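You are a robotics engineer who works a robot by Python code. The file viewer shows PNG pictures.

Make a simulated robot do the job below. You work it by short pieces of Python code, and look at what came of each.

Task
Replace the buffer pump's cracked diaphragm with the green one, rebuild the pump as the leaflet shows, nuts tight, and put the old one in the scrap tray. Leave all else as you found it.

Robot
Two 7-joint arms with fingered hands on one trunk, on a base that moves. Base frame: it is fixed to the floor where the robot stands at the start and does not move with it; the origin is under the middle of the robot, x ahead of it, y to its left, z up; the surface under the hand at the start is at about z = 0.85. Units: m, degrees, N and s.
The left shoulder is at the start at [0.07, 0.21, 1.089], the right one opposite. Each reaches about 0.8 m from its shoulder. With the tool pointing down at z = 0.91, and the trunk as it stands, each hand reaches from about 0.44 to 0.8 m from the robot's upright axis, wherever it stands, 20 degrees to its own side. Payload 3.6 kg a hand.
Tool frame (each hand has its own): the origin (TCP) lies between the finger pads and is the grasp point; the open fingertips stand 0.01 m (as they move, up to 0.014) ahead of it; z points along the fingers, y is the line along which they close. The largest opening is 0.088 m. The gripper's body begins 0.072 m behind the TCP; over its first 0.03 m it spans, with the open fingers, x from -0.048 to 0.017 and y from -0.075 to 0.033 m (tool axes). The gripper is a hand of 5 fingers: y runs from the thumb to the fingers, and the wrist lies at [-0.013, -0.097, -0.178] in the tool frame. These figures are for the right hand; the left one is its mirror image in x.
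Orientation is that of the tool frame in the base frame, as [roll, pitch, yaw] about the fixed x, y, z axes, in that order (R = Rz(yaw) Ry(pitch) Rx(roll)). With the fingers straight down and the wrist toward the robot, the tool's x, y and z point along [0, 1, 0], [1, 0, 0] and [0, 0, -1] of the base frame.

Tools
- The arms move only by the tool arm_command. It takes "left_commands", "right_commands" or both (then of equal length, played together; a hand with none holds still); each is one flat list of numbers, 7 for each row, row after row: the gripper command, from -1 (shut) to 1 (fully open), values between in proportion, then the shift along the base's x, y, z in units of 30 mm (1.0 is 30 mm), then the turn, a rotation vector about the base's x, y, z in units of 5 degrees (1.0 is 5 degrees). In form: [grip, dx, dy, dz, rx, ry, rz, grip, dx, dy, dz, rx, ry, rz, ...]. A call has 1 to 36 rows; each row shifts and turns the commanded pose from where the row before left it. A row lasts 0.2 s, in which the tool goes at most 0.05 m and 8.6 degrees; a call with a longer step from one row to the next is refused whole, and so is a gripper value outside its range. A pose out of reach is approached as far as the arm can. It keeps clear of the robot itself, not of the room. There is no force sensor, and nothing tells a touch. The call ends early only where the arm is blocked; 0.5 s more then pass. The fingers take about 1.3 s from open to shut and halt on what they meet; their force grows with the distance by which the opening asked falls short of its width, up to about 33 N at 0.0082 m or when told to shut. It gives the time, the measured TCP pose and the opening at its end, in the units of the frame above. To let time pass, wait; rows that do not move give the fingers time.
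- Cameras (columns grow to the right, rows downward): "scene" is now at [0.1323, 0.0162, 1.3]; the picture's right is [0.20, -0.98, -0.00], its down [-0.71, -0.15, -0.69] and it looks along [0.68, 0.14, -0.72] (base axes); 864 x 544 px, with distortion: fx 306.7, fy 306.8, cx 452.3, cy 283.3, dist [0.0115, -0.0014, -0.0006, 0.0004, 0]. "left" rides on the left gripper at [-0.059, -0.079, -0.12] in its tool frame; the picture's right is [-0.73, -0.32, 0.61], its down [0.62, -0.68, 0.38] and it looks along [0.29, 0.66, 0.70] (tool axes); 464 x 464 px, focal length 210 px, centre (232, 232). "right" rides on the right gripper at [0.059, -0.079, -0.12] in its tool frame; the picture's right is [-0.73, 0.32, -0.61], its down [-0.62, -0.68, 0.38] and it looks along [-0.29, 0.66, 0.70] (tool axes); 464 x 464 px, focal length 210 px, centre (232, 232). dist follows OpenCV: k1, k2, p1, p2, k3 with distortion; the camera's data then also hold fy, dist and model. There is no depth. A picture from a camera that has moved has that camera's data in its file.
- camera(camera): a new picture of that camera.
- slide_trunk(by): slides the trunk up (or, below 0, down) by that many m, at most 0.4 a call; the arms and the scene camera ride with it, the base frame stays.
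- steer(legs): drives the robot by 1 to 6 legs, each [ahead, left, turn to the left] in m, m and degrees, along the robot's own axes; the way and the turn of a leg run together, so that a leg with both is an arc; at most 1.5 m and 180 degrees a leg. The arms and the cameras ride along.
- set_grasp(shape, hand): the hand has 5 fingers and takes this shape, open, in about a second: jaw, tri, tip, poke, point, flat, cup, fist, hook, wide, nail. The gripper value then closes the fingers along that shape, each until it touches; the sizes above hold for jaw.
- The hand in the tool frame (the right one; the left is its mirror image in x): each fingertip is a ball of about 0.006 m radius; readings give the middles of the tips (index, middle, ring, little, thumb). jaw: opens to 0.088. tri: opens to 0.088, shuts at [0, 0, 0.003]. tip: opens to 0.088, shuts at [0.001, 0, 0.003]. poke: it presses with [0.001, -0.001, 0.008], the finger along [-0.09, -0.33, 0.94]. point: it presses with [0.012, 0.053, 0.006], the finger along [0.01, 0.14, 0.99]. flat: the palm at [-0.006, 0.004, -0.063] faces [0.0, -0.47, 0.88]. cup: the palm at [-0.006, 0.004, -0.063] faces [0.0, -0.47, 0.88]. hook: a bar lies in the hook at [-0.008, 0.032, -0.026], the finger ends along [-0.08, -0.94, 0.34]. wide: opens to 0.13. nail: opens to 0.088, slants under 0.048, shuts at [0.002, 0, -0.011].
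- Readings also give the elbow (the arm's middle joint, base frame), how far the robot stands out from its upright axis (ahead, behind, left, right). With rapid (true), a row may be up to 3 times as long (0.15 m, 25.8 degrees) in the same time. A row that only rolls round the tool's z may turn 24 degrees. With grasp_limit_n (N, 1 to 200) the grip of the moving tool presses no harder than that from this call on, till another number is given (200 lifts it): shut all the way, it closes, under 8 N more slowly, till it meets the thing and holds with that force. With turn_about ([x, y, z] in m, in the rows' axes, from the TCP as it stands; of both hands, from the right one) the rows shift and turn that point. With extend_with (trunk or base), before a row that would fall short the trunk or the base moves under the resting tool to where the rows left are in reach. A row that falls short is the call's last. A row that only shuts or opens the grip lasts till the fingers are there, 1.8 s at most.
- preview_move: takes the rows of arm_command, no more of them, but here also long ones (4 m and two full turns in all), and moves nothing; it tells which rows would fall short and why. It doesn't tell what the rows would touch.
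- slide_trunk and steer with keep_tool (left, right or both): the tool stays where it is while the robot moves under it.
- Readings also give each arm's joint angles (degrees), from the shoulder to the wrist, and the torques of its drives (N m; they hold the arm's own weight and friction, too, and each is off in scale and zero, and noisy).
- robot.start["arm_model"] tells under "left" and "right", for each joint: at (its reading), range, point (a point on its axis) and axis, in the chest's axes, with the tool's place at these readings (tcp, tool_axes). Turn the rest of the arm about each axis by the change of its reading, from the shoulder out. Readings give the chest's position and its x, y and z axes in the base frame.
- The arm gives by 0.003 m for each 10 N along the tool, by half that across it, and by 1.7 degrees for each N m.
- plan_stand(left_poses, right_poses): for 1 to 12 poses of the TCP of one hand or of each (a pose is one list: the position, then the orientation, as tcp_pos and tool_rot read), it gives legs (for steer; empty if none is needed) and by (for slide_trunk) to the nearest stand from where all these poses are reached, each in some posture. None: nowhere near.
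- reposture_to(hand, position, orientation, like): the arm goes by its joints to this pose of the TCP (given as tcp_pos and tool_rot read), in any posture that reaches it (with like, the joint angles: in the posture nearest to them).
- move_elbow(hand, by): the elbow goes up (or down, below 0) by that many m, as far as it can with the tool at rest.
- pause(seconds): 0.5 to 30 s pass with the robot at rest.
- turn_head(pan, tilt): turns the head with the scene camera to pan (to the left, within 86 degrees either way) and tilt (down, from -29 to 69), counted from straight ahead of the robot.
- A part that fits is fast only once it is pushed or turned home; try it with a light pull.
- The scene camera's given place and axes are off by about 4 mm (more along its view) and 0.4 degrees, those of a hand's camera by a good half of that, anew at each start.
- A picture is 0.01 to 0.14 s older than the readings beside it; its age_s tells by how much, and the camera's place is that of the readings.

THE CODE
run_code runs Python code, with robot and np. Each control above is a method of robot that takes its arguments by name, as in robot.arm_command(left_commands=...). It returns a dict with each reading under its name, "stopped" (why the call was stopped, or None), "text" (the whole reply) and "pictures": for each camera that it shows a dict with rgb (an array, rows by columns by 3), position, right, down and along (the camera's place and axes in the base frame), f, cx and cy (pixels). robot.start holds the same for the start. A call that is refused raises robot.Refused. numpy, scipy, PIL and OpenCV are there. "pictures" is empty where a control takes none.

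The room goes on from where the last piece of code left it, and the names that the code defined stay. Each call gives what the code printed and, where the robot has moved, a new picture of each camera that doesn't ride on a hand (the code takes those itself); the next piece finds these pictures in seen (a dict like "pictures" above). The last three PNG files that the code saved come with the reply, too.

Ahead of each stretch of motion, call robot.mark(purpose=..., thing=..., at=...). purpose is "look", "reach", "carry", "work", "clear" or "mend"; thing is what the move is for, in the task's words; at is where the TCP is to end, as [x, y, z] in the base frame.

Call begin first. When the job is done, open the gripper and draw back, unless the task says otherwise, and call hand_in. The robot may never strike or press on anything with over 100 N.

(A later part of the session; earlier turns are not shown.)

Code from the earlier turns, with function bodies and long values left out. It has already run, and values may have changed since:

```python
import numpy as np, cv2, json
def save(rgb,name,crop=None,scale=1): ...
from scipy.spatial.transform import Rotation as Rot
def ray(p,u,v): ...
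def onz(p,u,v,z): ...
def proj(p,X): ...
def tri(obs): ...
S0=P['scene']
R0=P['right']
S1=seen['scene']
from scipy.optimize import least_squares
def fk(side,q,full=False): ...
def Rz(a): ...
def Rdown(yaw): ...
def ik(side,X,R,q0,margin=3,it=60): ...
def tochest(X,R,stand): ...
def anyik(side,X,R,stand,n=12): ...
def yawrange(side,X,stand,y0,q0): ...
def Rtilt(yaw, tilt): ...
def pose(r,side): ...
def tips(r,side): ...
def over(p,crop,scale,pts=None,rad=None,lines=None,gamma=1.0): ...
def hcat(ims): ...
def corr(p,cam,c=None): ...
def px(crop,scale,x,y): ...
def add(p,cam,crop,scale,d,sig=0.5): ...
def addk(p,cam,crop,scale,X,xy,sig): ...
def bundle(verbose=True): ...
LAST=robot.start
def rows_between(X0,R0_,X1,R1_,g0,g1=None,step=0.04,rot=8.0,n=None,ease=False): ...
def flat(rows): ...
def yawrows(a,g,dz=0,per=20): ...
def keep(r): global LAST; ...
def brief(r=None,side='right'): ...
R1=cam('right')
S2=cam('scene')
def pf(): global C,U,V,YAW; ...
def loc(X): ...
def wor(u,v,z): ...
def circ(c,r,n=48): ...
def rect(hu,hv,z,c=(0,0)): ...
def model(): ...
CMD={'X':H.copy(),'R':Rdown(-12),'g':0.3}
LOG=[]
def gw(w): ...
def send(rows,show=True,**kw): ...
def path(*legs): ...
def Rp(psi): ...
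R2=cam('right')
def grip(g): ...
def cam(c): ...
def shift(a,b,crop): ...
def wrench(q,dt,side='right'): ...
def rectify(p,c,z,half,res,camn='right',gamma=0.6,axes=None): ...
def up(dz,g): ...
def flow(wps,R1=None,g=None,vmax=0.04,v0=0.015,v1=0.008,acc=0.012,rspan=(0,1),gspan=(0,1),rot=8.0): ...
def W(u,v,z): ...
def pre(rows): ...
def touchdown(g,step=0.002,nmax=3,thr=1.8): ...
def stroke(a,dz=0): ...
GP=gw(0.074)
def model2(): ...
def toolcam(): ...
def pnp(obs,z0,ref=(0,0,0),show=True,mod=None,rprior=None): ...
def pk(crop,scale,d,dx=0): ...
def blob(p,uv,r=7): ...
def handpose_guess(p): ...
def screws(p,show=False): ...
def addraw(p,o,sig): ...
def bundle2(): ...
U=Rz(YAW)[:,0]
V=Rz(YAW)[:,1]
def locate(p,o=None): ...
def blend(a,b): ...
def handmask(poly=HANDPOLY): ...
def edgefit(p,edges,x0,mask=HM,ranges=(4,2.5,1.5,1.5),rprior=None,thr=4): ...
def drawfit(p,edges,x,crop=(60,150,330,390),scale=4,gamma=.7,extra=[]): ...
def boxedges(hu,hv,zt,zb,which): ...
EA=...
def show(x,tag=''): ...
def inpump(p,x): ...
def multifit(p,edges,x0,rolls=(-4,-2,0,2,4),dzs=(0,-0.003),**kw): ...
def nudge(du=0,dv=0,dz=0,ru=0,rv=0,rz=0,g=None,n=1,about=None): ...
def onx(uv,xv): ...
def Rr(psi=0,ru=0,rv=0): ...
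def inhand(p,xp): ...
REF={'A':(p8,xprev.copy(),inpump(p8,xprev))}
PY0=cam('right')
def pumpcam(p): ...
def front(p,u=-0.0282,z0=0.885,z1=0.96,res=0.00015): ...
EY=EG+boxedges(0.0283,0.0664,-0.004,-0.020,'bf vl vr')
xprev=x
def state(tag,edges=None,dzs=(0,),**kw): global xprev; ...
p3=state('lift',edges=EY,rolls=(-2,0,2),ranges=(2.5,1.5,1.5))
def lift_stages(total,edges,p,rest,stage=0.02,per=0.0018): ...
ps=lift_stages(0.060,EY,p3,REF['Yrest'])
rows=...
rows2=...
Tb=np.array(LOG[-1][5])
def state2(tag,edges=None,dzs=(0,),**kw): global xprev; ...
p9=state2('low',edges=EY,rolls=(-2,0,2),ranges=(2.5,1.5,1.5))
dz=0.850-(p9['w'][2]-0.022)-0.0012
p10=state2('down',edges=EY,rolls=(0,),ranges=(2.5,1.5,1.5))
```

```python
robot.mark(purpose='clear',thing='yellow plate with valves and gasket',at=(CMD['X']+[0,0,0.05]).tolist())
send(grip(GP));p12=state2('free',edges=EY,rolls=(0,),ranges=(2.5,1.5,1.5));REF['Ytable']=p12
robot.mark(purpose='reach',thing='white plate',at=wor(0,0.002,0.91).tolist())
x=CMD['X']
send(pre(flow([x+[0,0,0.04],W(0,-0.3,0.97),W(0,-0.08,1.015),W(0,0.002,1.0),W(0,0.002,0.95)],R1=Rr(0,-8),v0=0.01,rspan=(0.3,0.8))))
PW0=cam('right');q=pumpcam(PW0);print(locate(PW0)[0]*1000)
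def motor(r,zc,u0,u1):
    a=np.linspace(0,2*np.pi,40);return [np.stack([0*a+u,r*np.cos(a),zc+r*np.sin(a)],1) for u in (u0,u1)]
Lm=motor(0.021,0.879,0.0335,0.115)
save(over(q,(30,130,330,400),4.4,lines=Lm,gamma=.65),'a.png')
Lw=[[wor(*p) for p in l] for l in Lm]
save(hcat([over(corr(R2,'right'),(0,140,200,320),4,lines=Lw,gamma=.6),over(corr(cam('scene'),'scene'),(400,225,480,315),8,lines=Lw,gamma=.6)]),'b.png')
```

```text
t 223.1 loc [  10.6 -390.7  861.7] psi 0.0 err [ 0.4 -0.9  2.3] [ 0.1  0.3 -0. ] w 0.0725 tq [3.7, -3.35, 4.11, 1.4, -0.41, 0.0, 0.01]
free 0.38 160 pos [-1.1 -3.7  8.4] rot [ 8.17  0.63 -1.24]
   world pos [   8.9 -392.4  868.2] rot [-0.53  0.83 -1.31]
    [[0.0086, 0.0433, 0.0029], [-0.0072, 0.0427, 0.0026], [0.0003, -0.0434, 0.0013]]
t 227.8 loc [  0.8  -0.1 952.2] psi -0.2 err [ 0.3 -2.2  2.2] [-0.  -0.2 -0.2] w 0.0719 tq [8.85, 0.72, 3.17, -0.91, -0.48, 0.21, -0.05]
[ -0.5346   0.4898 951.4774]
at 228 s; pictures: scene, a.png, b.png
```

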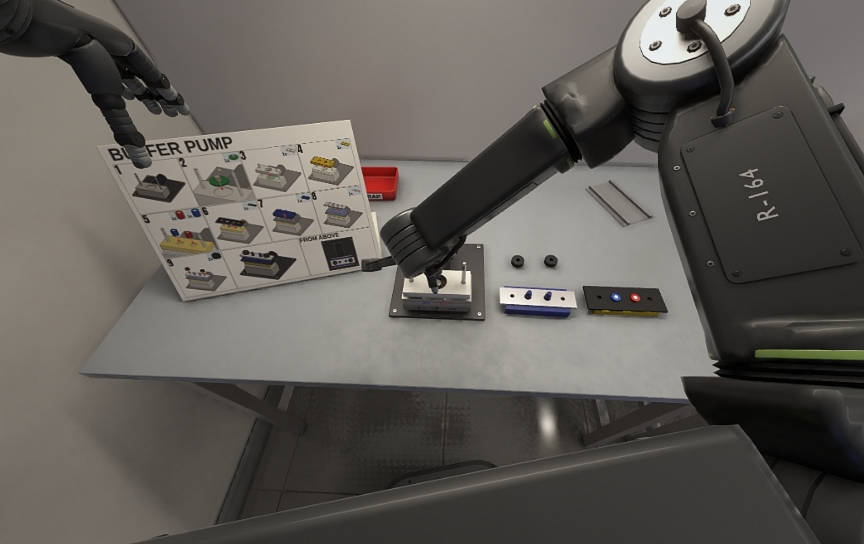

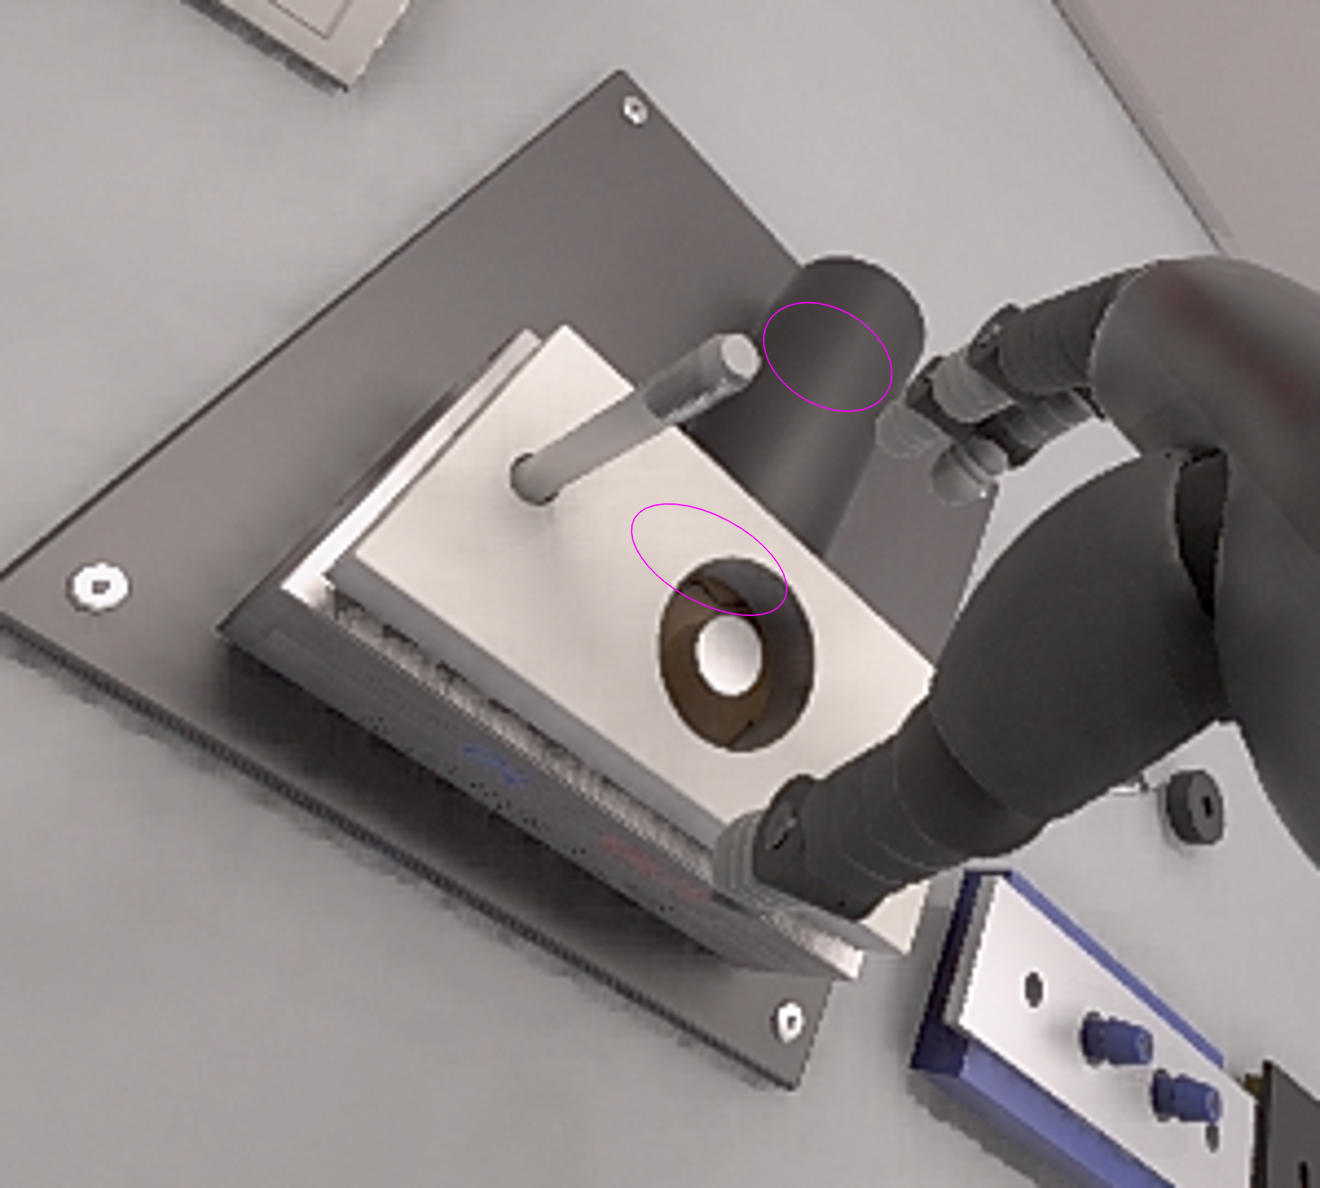

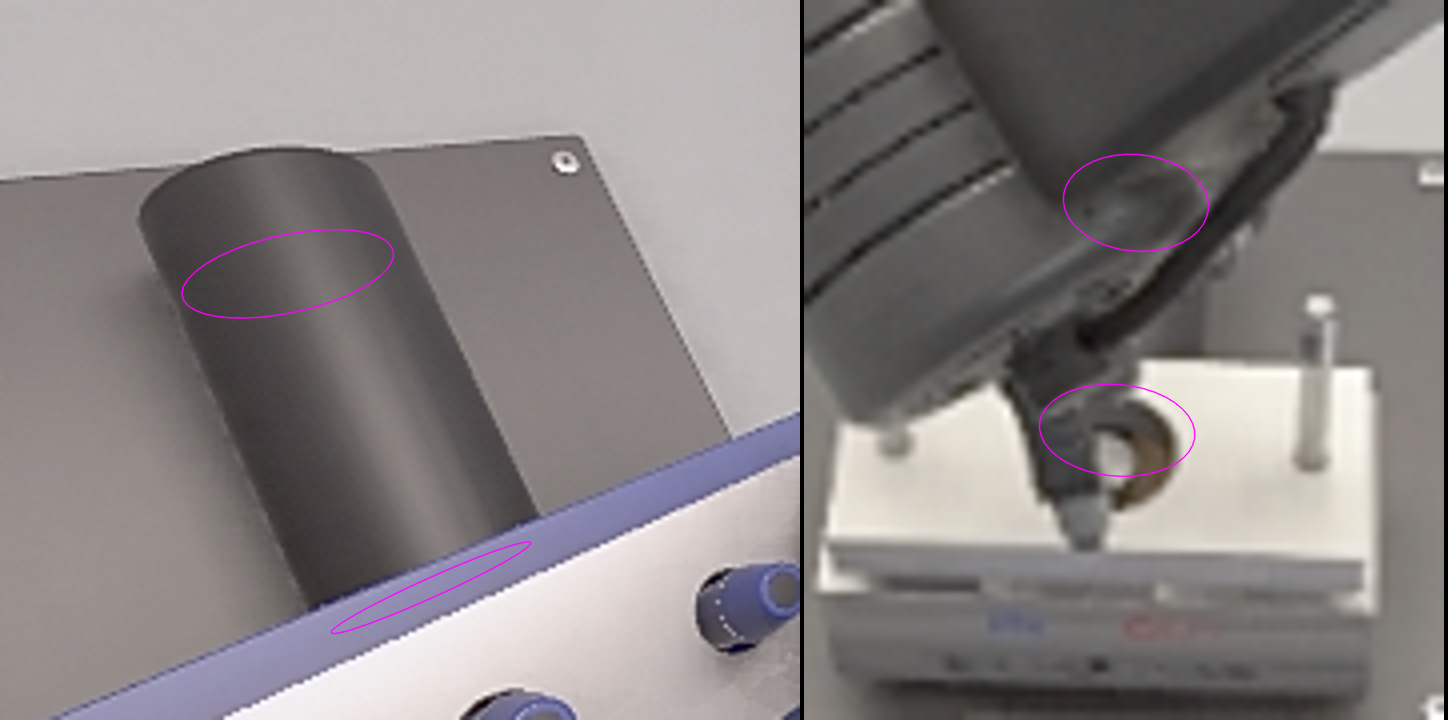

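```python
def localcam(p,c):
    q=corr(p,c);B=np.array([U,V,[0,0,1]]);q=dict(q);q['position']=loc(q['position'])
    for k in('right','down','along'): q[k]=B@q[k]
    return q
q2=localcam(R2,'right');qw=pumpcam(PW0);qs=localcam(S0,'scene');q1=localcam(S1,'scene')
sil=[(q2,px((0,140),4,*a)) for a in((141,222),(310,605),(383,187),(538,517))]+[(qw,px((30,130),4.4,*a)) for a in((920,355),(828,555),(780,292),(682,425))]+[(qs,px((420,240),8,*a)) for a in((655,190),(633,235),(832,220),(815,285))]+[(q1,px((190,240),6,*a)) for a in((477,185),(480,230))]
arc=[(q2,px((0,140),4,*a)) for a in((160,183),(190,166),(280,148),(350,157))]+[(qw,px((30,130),4.4,*a)) for a in((812,262),(840,257),(890,272),(918,305))]+[(qs,px((420,240),8,*a)) for a in((735,127),(690,140),(800,152))]
def f(x):
    r,zc,vc,ue=x;res=[]
    for q,uv in sil:
        o,d=ray(q,*uv);n=np.cross(d,[1,0,0]);n/=np.linalg.norm(n);res.append(abs((o-[0,vc,zc])@n)-r)
    for q,uv in arc:
        o,d=ray(q,*uv);X=o+d*(ue-o[0])/d[0];res.append((np.hypot(X[1]-vc,X[2]-zc)-r)*abs(d[0]))
    return np.array(res)*1000
s_=least_squares(f,[0.024,0.883,0,0.135],x_scale=.001);print(s_.x*1000,np.round(s_.fun,1))
EW=boxedges(0.0283,0.0664,0,-0.016,'tl tf tb tr vl vr')
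x,e,n=edgefit(PW0,EW,inhand(PW0,[0,0,0.914,0,0,0]),ranges=(3,2,1.5));show(inpump(PW0,x),'white %.2f %d'%(e,n));REF['Wrest']=inpump(PW0,x)
save(drawfit(PW0,EW,x,crop=(60,170,290,380),scale=5),'a.png')
save(hcat([over(S0,(250,125,300,165),12,gamma=.6),over(S2,(128,168,190,210),11,gamma=.6)]),'b.png')
```

```text
[ 23.4518 881.7613  -0.4649 133.1141] [-0.4 -0.3  0.2  0.1  0.1  1.   0.7  2.  -1.5 -1.6 -1.8  0.5  0.6  0.4 -0.1 -0.1 -0.3 -0.3  0.1  0.3  1.1  0.5 -0.  -0.9 -0.3]
white 0.06 113 pos [ -0.8  -0.4 917.4] rot [ 0.2  -2.32  0.06]
at 228 s; pictures: a.png, b.png
```

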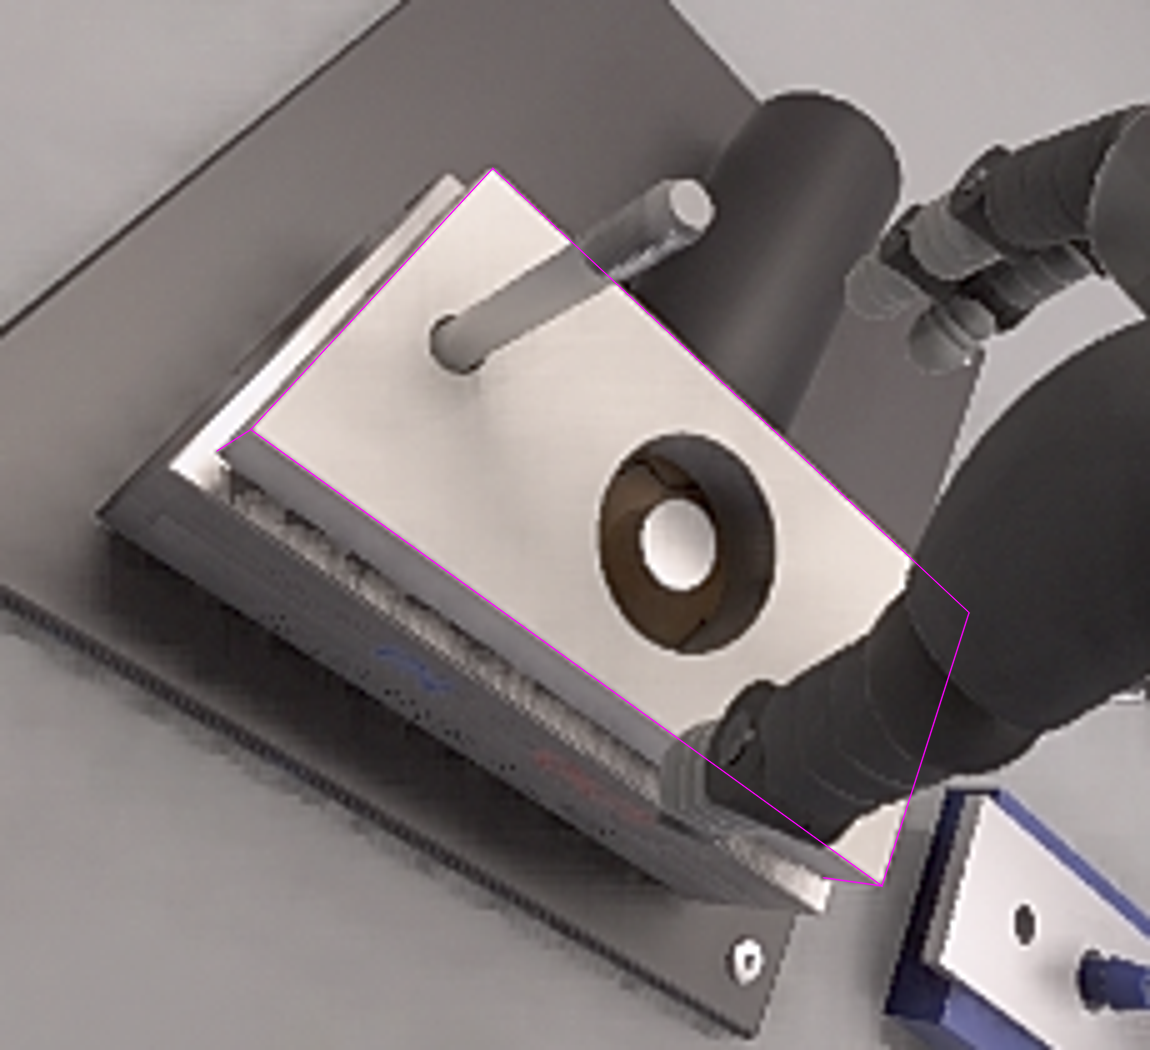

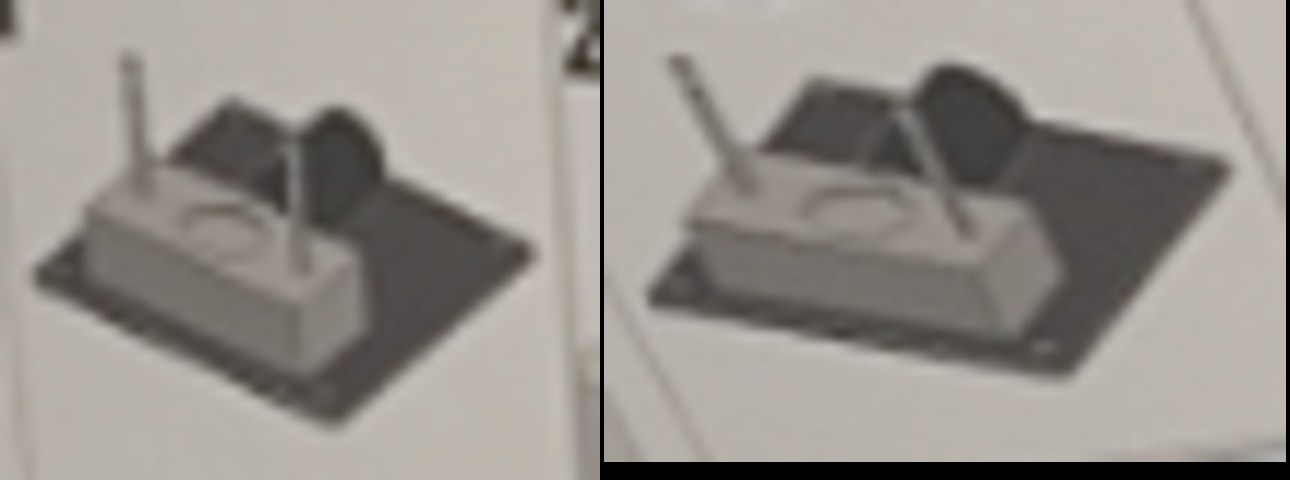

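```python
def onaxis(q,uv,u,v):
    o,d=ray(q,*uv);t=((u-o[0])*d[0]+(v-o[1])*d[1])/(d[0]**2+d[1]**2);return (o+t*d)*1000
print('stud hole',onaxis(qw,px((60,170),5,459,344),0,0.052),'tip',onaxis(qw,px((60,170),5,691,208),0,0.052),'mid',onaxis(qw,px((60,170),5,687,543),0,0),'knob',onaxis(qw,px((60,170),5,679,544),0,0))
for z in (0.914,0.916,0.918):
    print(z,[np.round(onz(qw,*px((60,170),5,*a),z)*1000,1)[:2] for a in((253,429),(492,169),(882,885))])
for z in (0.898,0.900,0.902):
    print('housing',z,[np.round(onz(qw,*px((60,170),5,*a),z)*1000,1)[:2] for a in((168,467),(450,173),(822,913),(217,451))])
qy=pumpcam(PY0);print('gasket hole',onaxis(qy,px((30,130),4.4,556,481),0,0.052),'valve',onaxis(qy,px((30,130),4.4,708,584),0,0.02),onaxis(qy,px((30,130),4.4,851,709),0,-0.02))
```

```text
stud hole [ -0.0357  51.8875 916.4074] tip [ -0.1911  51.4088 976.2676] mid [ -0.3704  -0.394  914.6111] knob [ -0.2452  -0.2616 912.2992]
0.914 [array([-28. ,  65.5]), array([30.8, 65.6]), array([-28.1, -68.9])]
0.916 [array([-28.8,  65.7]), array([29.3, 65.7]), array([-28.9, -66.9])]
0.918 [array([-29.5,  65.9]), array([27.8, 65.9]), array([-29.6, -65. ])]
housing 0.898 [array([-33.2,  69. ]), array([35.6, 69.1]), array([-33.1, -71.2]), array([-27.6,  65.8])]
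housing 0.9 [array([-33.8,  69.2]), array([34.2, 69.2]), array([-33.7, -69.4]), array([-28.3,  65.9])]
housing 0.902 [array([-34.4,  69.3]), array([32.8, 69.3]), array([-34.3, -67.7]), array([-29. ,  66.1])]
gasket hole [ -0.3799  50.8988 933.7915] valve [ -0.511   19.2942 941.0147] [ -0.9971 -20.823  941.2506]
at 228 s; pictures: none, as the robot has not moved
```

```python
EW=boxedges(0.029,0.0662,0,-0.016,'tl tf tb tr vl vr')
x,e,n=edgefit(PW0,EW,inhand(PW0,[0,0,0.916,0,0,0]),ranges=(2,1.5,1.5));show(inpump(PW0,x),'white %.2f %d'%(e,n));REF['Wrest']=inpump(PW0,x)
T0=np.array(LOG[-1][5])
send(flow([W(0,0.003,0.9112)],v1=0.004,v0=0.01,g=gw(0.070)))
pa=cam('right');xprev=inhand(pa,REF['Wrest']);print(locate(pa)[0]*1000)
p1=state('open',edges=EW,rolls=(0,),ranges=(2,1.5,1.5))
send(grip(-1)*3,grasp_limit_n=12);p2=state('closed',edges=EW,rolls=(0,),ranges=(2.5,1.5,1.5))
robot.mark(purpose='carry',thing='white plate',at=wor(0,0.003,0.995).tolist())
send(nudge(dz=0.007,n=5));p3=state('lift',edges=EW,rolls=(-2,0,2),dzs=(0,-0.002),ranges=(2.5,1.5,1.5))
save(drawfit(p3,EW,xprev,crop=(40,130,340,390),scale=4),'a.png')
```

```text
white 0.05 119 pos [ -0.1  -0.3 916.5] rot [ 0.19 -0.31  0.09]
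t 228.8 loc [  2.2   1.2 914.4] psi -0.2 err [ 1.8 -2.2  3.2] [-0.  -0.2 -0.2] w 0.068 tq [8.58, -0.16, 3.26, -0.42, -0.41, 0.28, 0.04]
[  1.0555   1.6678 913.1274]
open 0.07 107 pos [-1.2 -2.3  3.5] rot [8.25 0.1  0.25]
   pump pos [ -0.2  -0.1 916.9] rot [ 0.23 -0.06  0.13]
   F [ 1.09 -0.3  -0.5 ] [[0.0068, 0.0417, 0.0024], [-0.0079, 0.0412, 0.003], [-0.0003, -0.041, 0.0021]]
t 230.6 loc [  2.4   1.1 914.4] psi -0.2 err [ 1.9 -2.4  3.2] [-0.2 -0.6 -0.1] w 0.0515 tq [7.77, 0.61, 2.73, 0.37, 0.43, 0.13, -0.02]
closed 0.06 107 pos [-1.1 -2.8  2.9] rot [ 8.21  0.46 -0.11]
   pump pos [  0.1   0.3 916.9] rot [ 0.1  -0.09 -0.19]
   F [4.22 0.97 0.14] [[0.0072, 0.03, 0.0027], [-0.008, 0.0308, 0.0033], [0.0011, -0.0348, 0.0024]]
t 232.0 loc [  0.6   2.  917.7] psi -0.2 err [ 0.4 -1.1 -0.5] [-0.1 -0.2 -0.2] w 0.0506 tq [9.8, 0.8, 3.7, -0.17, -0.32, 0.3, -0.05]
lift 0.06 109 pos [-1.3 -3.   2.9] rot [8.35 0.63 0.32]
   pump pos [ -1.   -0.2 920.7] rot [0.25 0.45 0.14]
   F [ 2.49  0.29 -3.37] [[0.0068, 0.0301, 0.0032], [-0.008, 0.0308, 0.0033], [0.0011, -0.0348, 0.0024]]
at 232 s; pictures: scene, a.png
```

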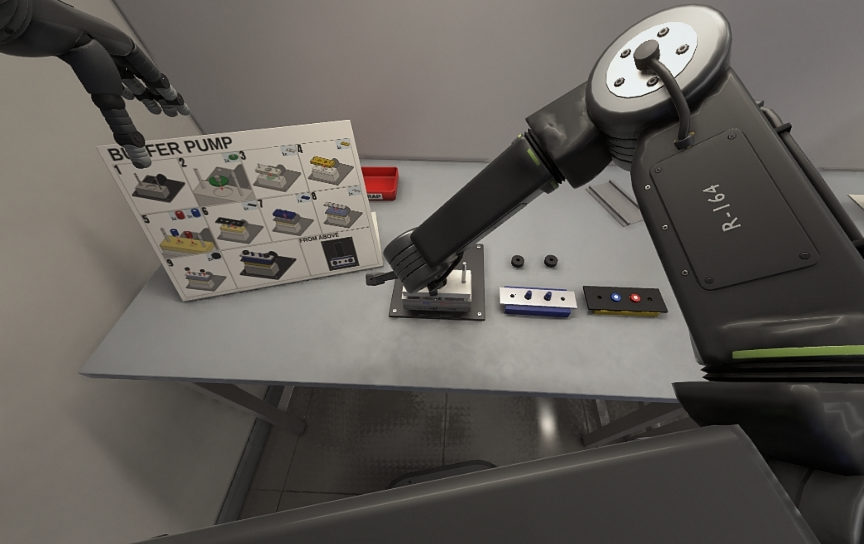

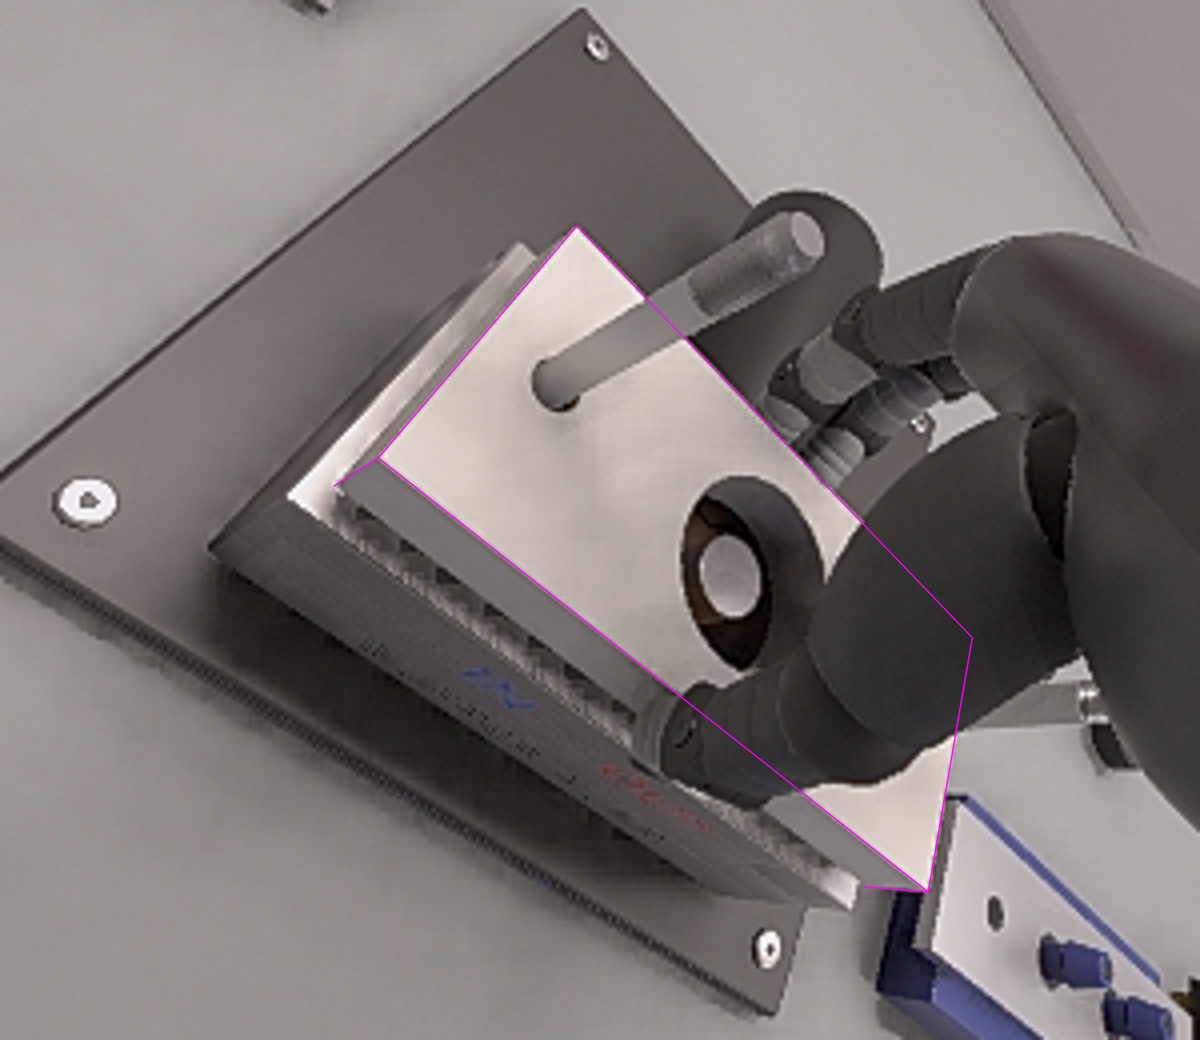

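```python
def lift_stages(total,edges,p,rest,stage=0.02,per=0.0018,tol=0.002,du=0):
    z0=p['x'][2];out=[]
    n=int(np.ceil(total/stage-1e-6))
    for i in range(n):
        ru=float(np.clip(-(np.degrees(p['w'][3])-np.degrees(rest[3])),-2,2));dz=total/n
        send(nudge(dz=dz,ru=ru,du=du if i==0 else 0,n=int(np.ceil(dz/per))));p=state('stage%d'%i,edges=edges,rolls=(-2,0,2),dzs=(0,-0.002),ranges=(2.5,1.5,1.5));out.append(p)
        if p['x'][2]<z0-tol or abs(np.degrees(p['w'][3]-rest[3]))>2.5: print('CHECK');break
    return out
ps=lift_stages(0.077,EW,p3,REF['Wrest'],du=0.0009)
save(hcat([drawfit(p,EW,p['x'],crop=(60,130,340,390),scale=2.7) for p in ps[-2:]]),'a.png')
save(over(cam('scene'),(370,215,495,325),8,gamma=.55),'b.png')
```

```text
t 234.8 loc [  1.8   0.8 939.5] psi -0.2 err [ 0.4 -2.3  2. ] [-0.1 -0.2 -0.2] w 0.0507 tq [9.18, -0.15, 3.6, -0.61, -0.57, 0.38, 0.0]
stage0 0.08 106 pos [-1.5 -3.   2.8] rot [8.89 0.71 0.75]
   pump pos [  0.1  -0.  941.8] rot [0.79 0.57 0.55]
   F [ 0.91 -0.27 -1.89] [[0.008, 0.0299, 0.0033], [-0.0066, 0.0305, 0.004], [0.0011, -0.0348, 0.0024]]
t 237.4 loc [  2.6   1.1 958.6] psi -0.2 err [ 1.3 -2.2  1.9] [ 0.  -0.1 -0.2] w 0.0507 tq [10.03, 1.03, 3.83, -1.03, -0.52, 0.36, -0.02]
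stage1 0.08 110 pos [-1.4 -3.   2.6] rot [9.09 0.57 0.78]
   pump pos [  0.2   0.5 961.5] rot [0.49 0.53 0.57]
   F [ 0.85  0.06 -3.13] [[0.008, 0.0299, 0.0033], [-0.0066, 0.0305, 0.004], [0.0011, -0.0348, 0.0024]]
t 239.9 loc [  3.6   2.5 977.5] psi -0.2 err [ 2.5 -1.   1.5] [-0.4 -0.  -0.2] w 0.0511 tq [9.57, 0.43, 3.66, -0.98, -0.48, 0.37, -0.02]
stage2 0.06 111 pos [-1.4 -3.3  2.3] rot [10.06  0.62  0.59]
   pump pos [ -0.2   0.1 980.7] rot [0.75 0.57 0.39]
   F [ 0.89 -0.03 -2.31] [[0.008, 0.0299, 0.0033], [-0.0077, 0.0297, 0.0041], [0.0011, -0.0348, 0.0024]]
t 242.5 loc [   4.     1.2 1000.2] psi -0.2 err [ 2.6 -2.4  5. ] [-0.2 -0.2 -0.1] w 0.0511 tq [9.77, 0.38, 3.82, -1.18, -0.53, 0.39, -0.01]
stage3 0.06 108 pos [-1.3 -3.3  2.2] rot [10.18  0.67  0.55]
   pump pos [   0.2    0.1 1001. ] rot [0.47 0.53 0.37]
   F [ 0.77 -0.19 -2.78] [[0.008, 0.0299, 0.0033], [-0.0077, 0.0297, 0.0041], [-0.0016, -0.035, 0.0019]]
at 242 s; pictures: scene, a.png, b.png
```

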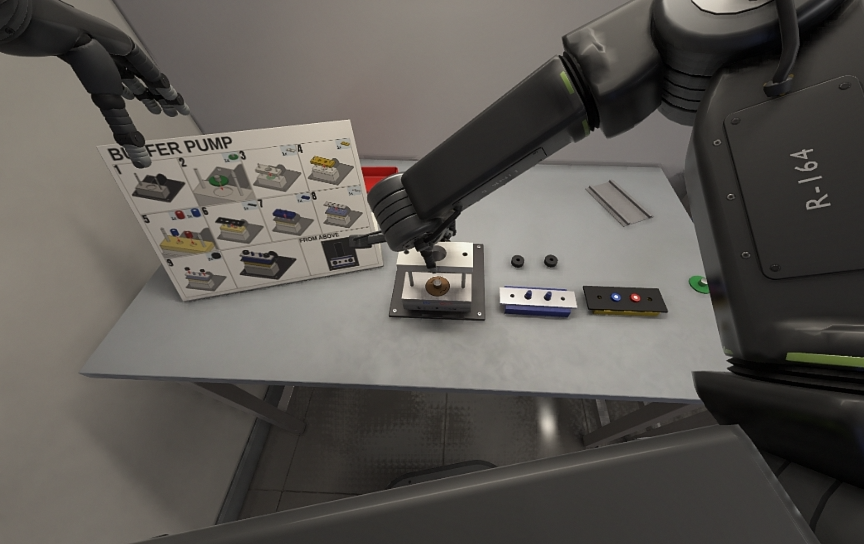

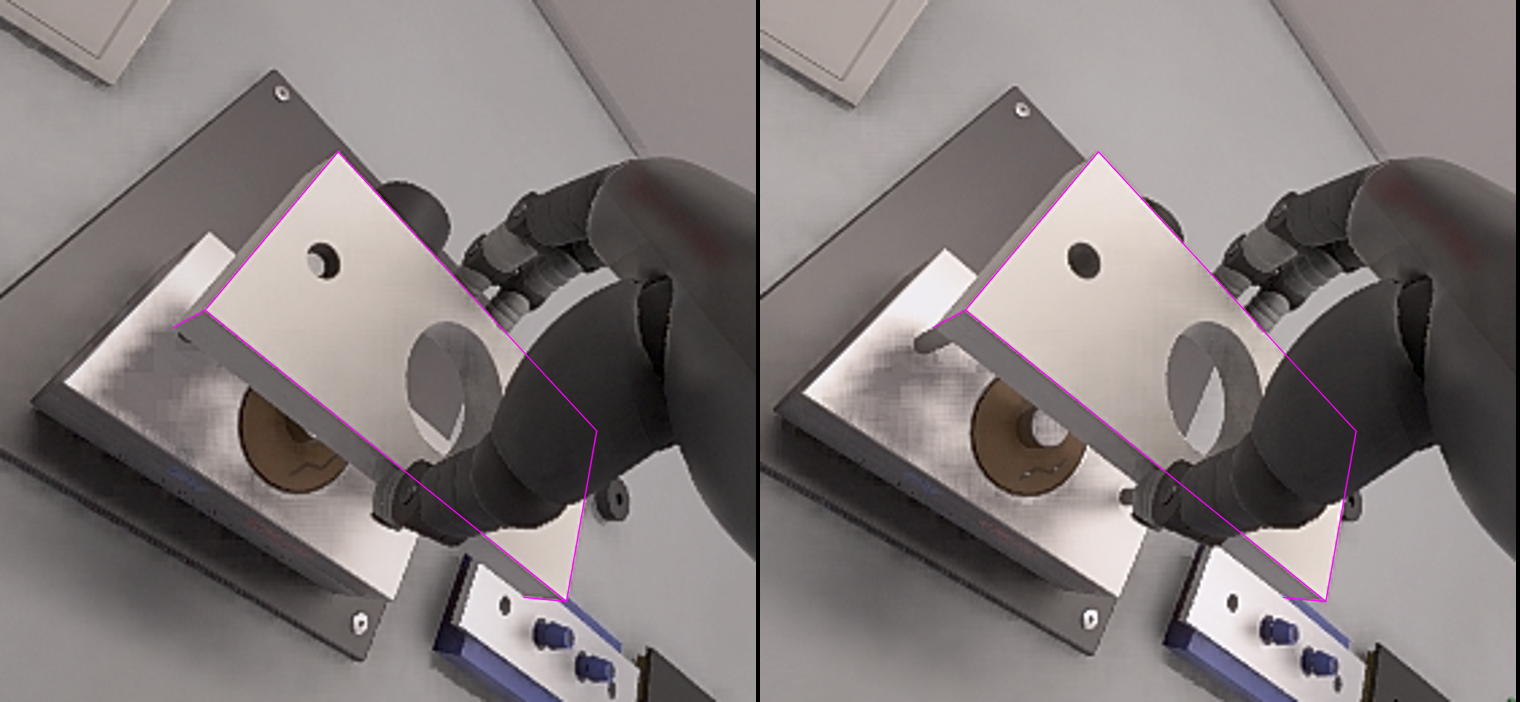

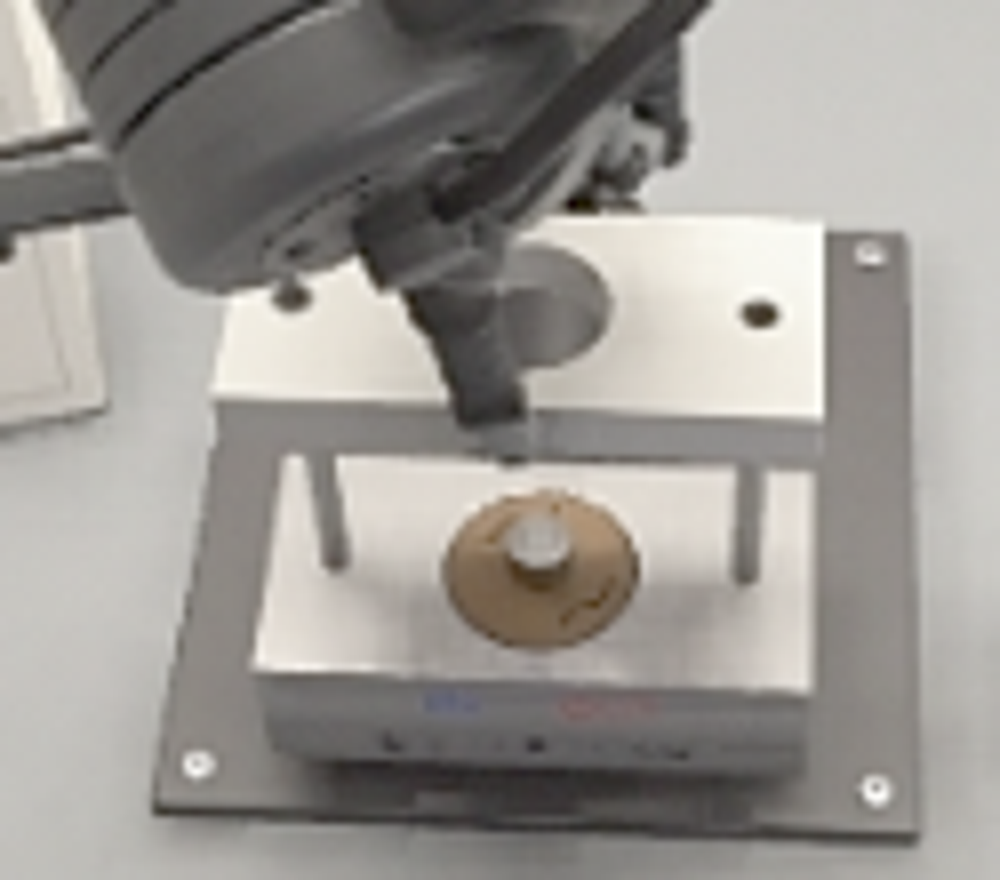

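```python
REF['W']=ps[-1]
def resync(p):
    h,Rh=locate(p);d=wor(*h)-CMD['X'];CMD['X']=wor(*h);print('resync',np.round(d*1000,1))
resync(ps[-1])
robot.mark(purpose='carry',thing='white plate',at=wor(-0.118,0.01,0.864).tolist())
rows=flow([W(-0.02,0.003,1.002),W(-0.085,0.008,0.985),W(-0.115,0.01,0.93),W(-0.118,0.01,0.872)],vmax=0.022,v0=0.003,v1=0.003,acc=0.004)
send(pre(rows));Tb=np.array(LOG[-1][5])
p9=state2('low',edges=EW,rolls=(-2,0,2),ranges=(2.5,1.5,1.5))
dz=0.850-(p9['w'][2]-0.0165)-0.0012;print(dz)
send(nudge(dz=dz,n=4));print(wrench(LAST['right_joint angles'],np.array(LOG[-1][5])-Tb))
p10=state2('down',edges=EW,rolls=(0,),ranges=(2.5,1.5,1.5))
save(drawfit(p10,EW,xprev,crop=(40,100,400,390),scale=3.4),'a.png')
```

```text
resync [ 0.6 -0.1  3.1]
t 245.8 loc [-117.1    9.1  871.7] psi -0.2 err [ 0.7 -1.1 -0.3] [-0.2 -0.2 -0.1] w 0.0511 tq [7.97, 0.58, 2.74, 0.52, -0.34, 0.48, 0.0]
low 0.05 110 pos [-1.2 -3.3  2. ] rot [10.38  0.62  0.64]
   world pos [-119.3    7.1  874.5] rot [0.68 0.48 0.44]
    [[0.008, 0.0299, 0.0033], [-0.0077, 0.0297, 0.0041], [-0.0016, -0.035, 0.0019]]
-0.00921710005811651
t 247.0 loc [-116.2    9.3  864.4] psi -0.2 err [ 1.6 -1.   1.6] [-0.1 -0.2 -0.1] w 0.0513 tq [7.17, 0.41, 2.83, 0.71, -0.09, 0.14, 0.0]
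[ 1.1151 -0.4162  1.463   0.0341 -0.0632  0.0635]
down 0.06 109 pos [-1.3 -3.3  2.4] rot [9.71 0.1  0.59]
   world pos [-119.3    7.1  865.7] rot [ 0.1  -0.05  0.43]
    [[0.008, 0.0299, 0.0033], [-0.0077, 0.0297, 0.0041], [-0.0016, -0.035, 0.0019]]
at 247 s; pictures: scene, a.png
```

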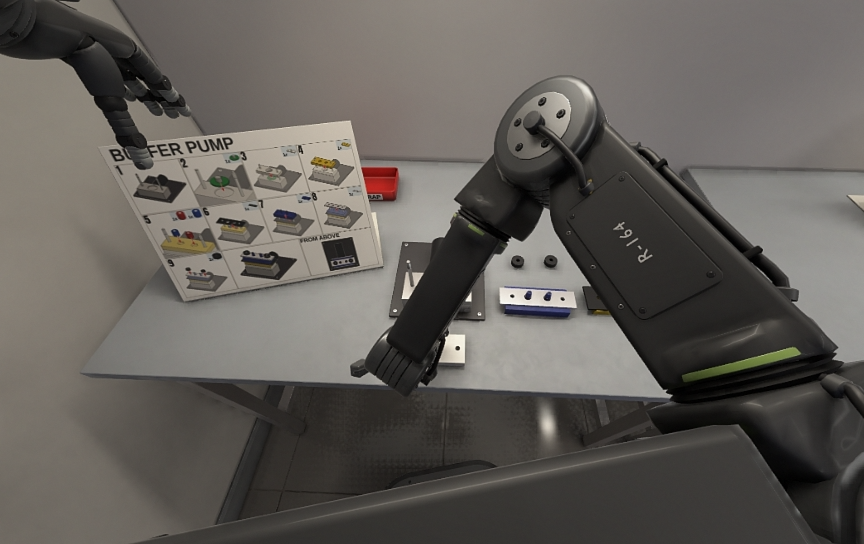

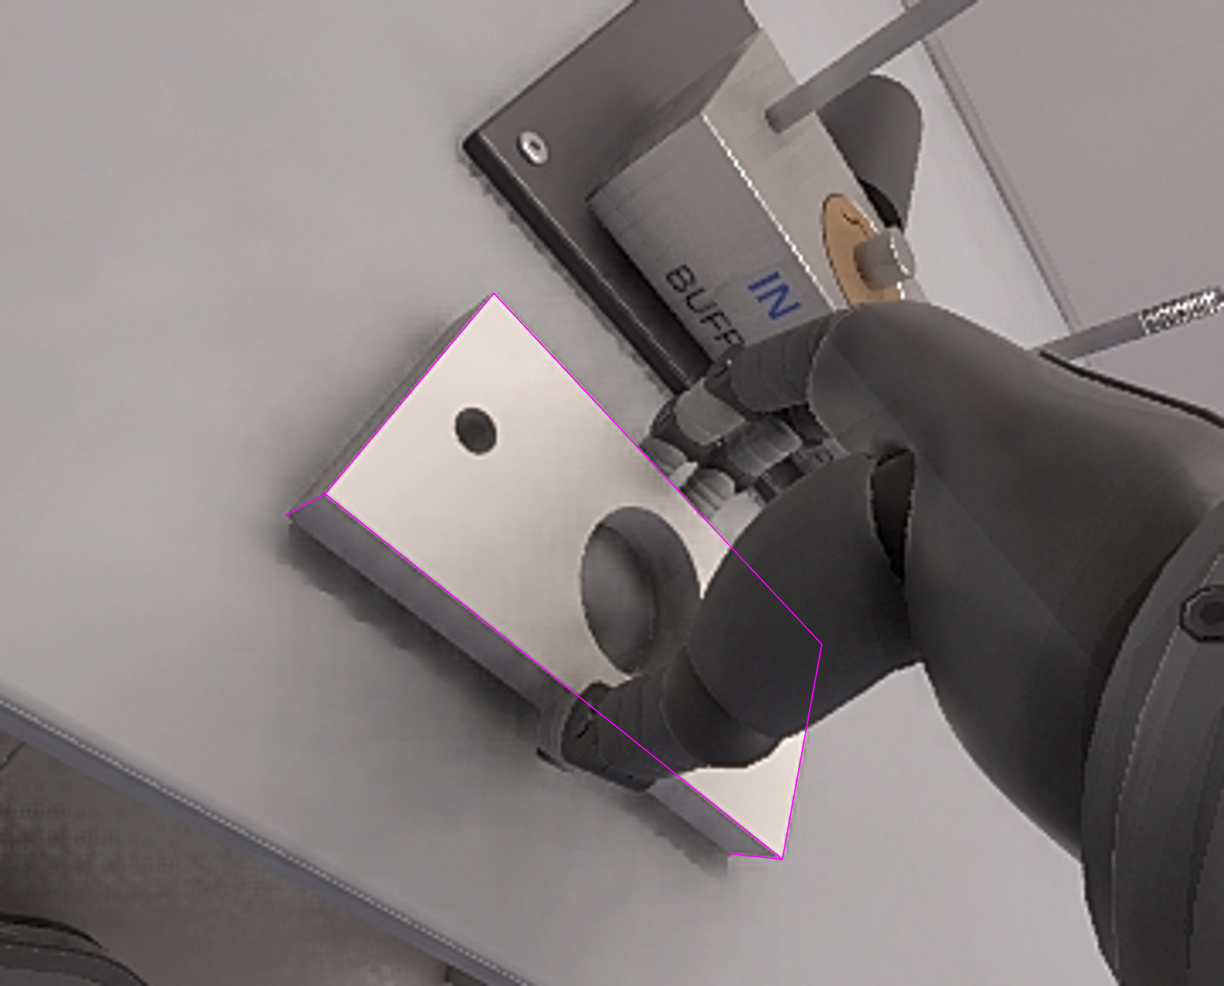

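```python
robot.mark(purpose='clear',thing='white plate',at=(CMD['X']+[0,0,0.05]).tolist())
send(grip(gw(0.072)));p12=state2('free',edges=EW,rolls=(0,),ranges=(2.5,1.5,1.5));REF['Wtable']=p12
robot.mark(purpose='reach',thing='cracked diaphragm',at=wor(0,0,0.91).tolist())
x=CMD['X']
send(pre(flow([x+[0,0,0.04],W(-0.09,0.004,0.945),W(-0.03,0.001,0.955),W(0,0.0,0.935)],R1=Rr(0,-8),g=gw(0.032),gspan=(0.3,0.9),v0=0.01,v1=0.006)))
PD0=cam('right');qd=pumpcam(PD0);print(locate(PD0)[0]*1000)
save(over(qd,(100,170,300,370),5.5,lines=[circ([0,0,0.912],0.007),circ([0,0,0.900],0.007),circ([0,0,0.9],0.023)],gamma=.7),'a.png')
S5=cam('scene')
save(hcat([over(R0,(20,0,150,100),5.5),over(R1,(100,30,200,130),5.5)]),'b.png')
save(hcat([over(S2,(330,110,420,215),6.5),over(S1,(40,125,230,260),4.5)]),'c.png')
```

```text
t 248.6 loc [-116.3    8.7  863.6] psi -0.2 err [ 1.4 -1.6  0.8] [-0.1 -0.1 -0.2] w 0.0709 tq [8.16, 0.69, 2.86, 0.66, -0.2, 0.39, 0.03]
free 0.06 107 pos [-1.3 -2.6  3.7] rot [ 9.75 -0.04  0.57]
   world pos [-119.3    8.   866.9] rot [ 0.15 -0.09  0.41]
    [[0.008, 0.0419, 0.0032], [-0.0072, 0.0419, 0.0024], [0.0001, -0.0418, 0.003]]
t 250.6 loc [  1.4   0.5 936.1] psi -0.2 err [1.5 0.2 1.1] [-0.4 -0.2 -0.1] w 0.0307 tq [8.75, 0.93, 3.24, -0.42, -0.57, 0.26, 0.03]
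[  1.1098   0.0017 935.5101]
at 251 s; pictures: scene, a.png, b.png, c.png
```

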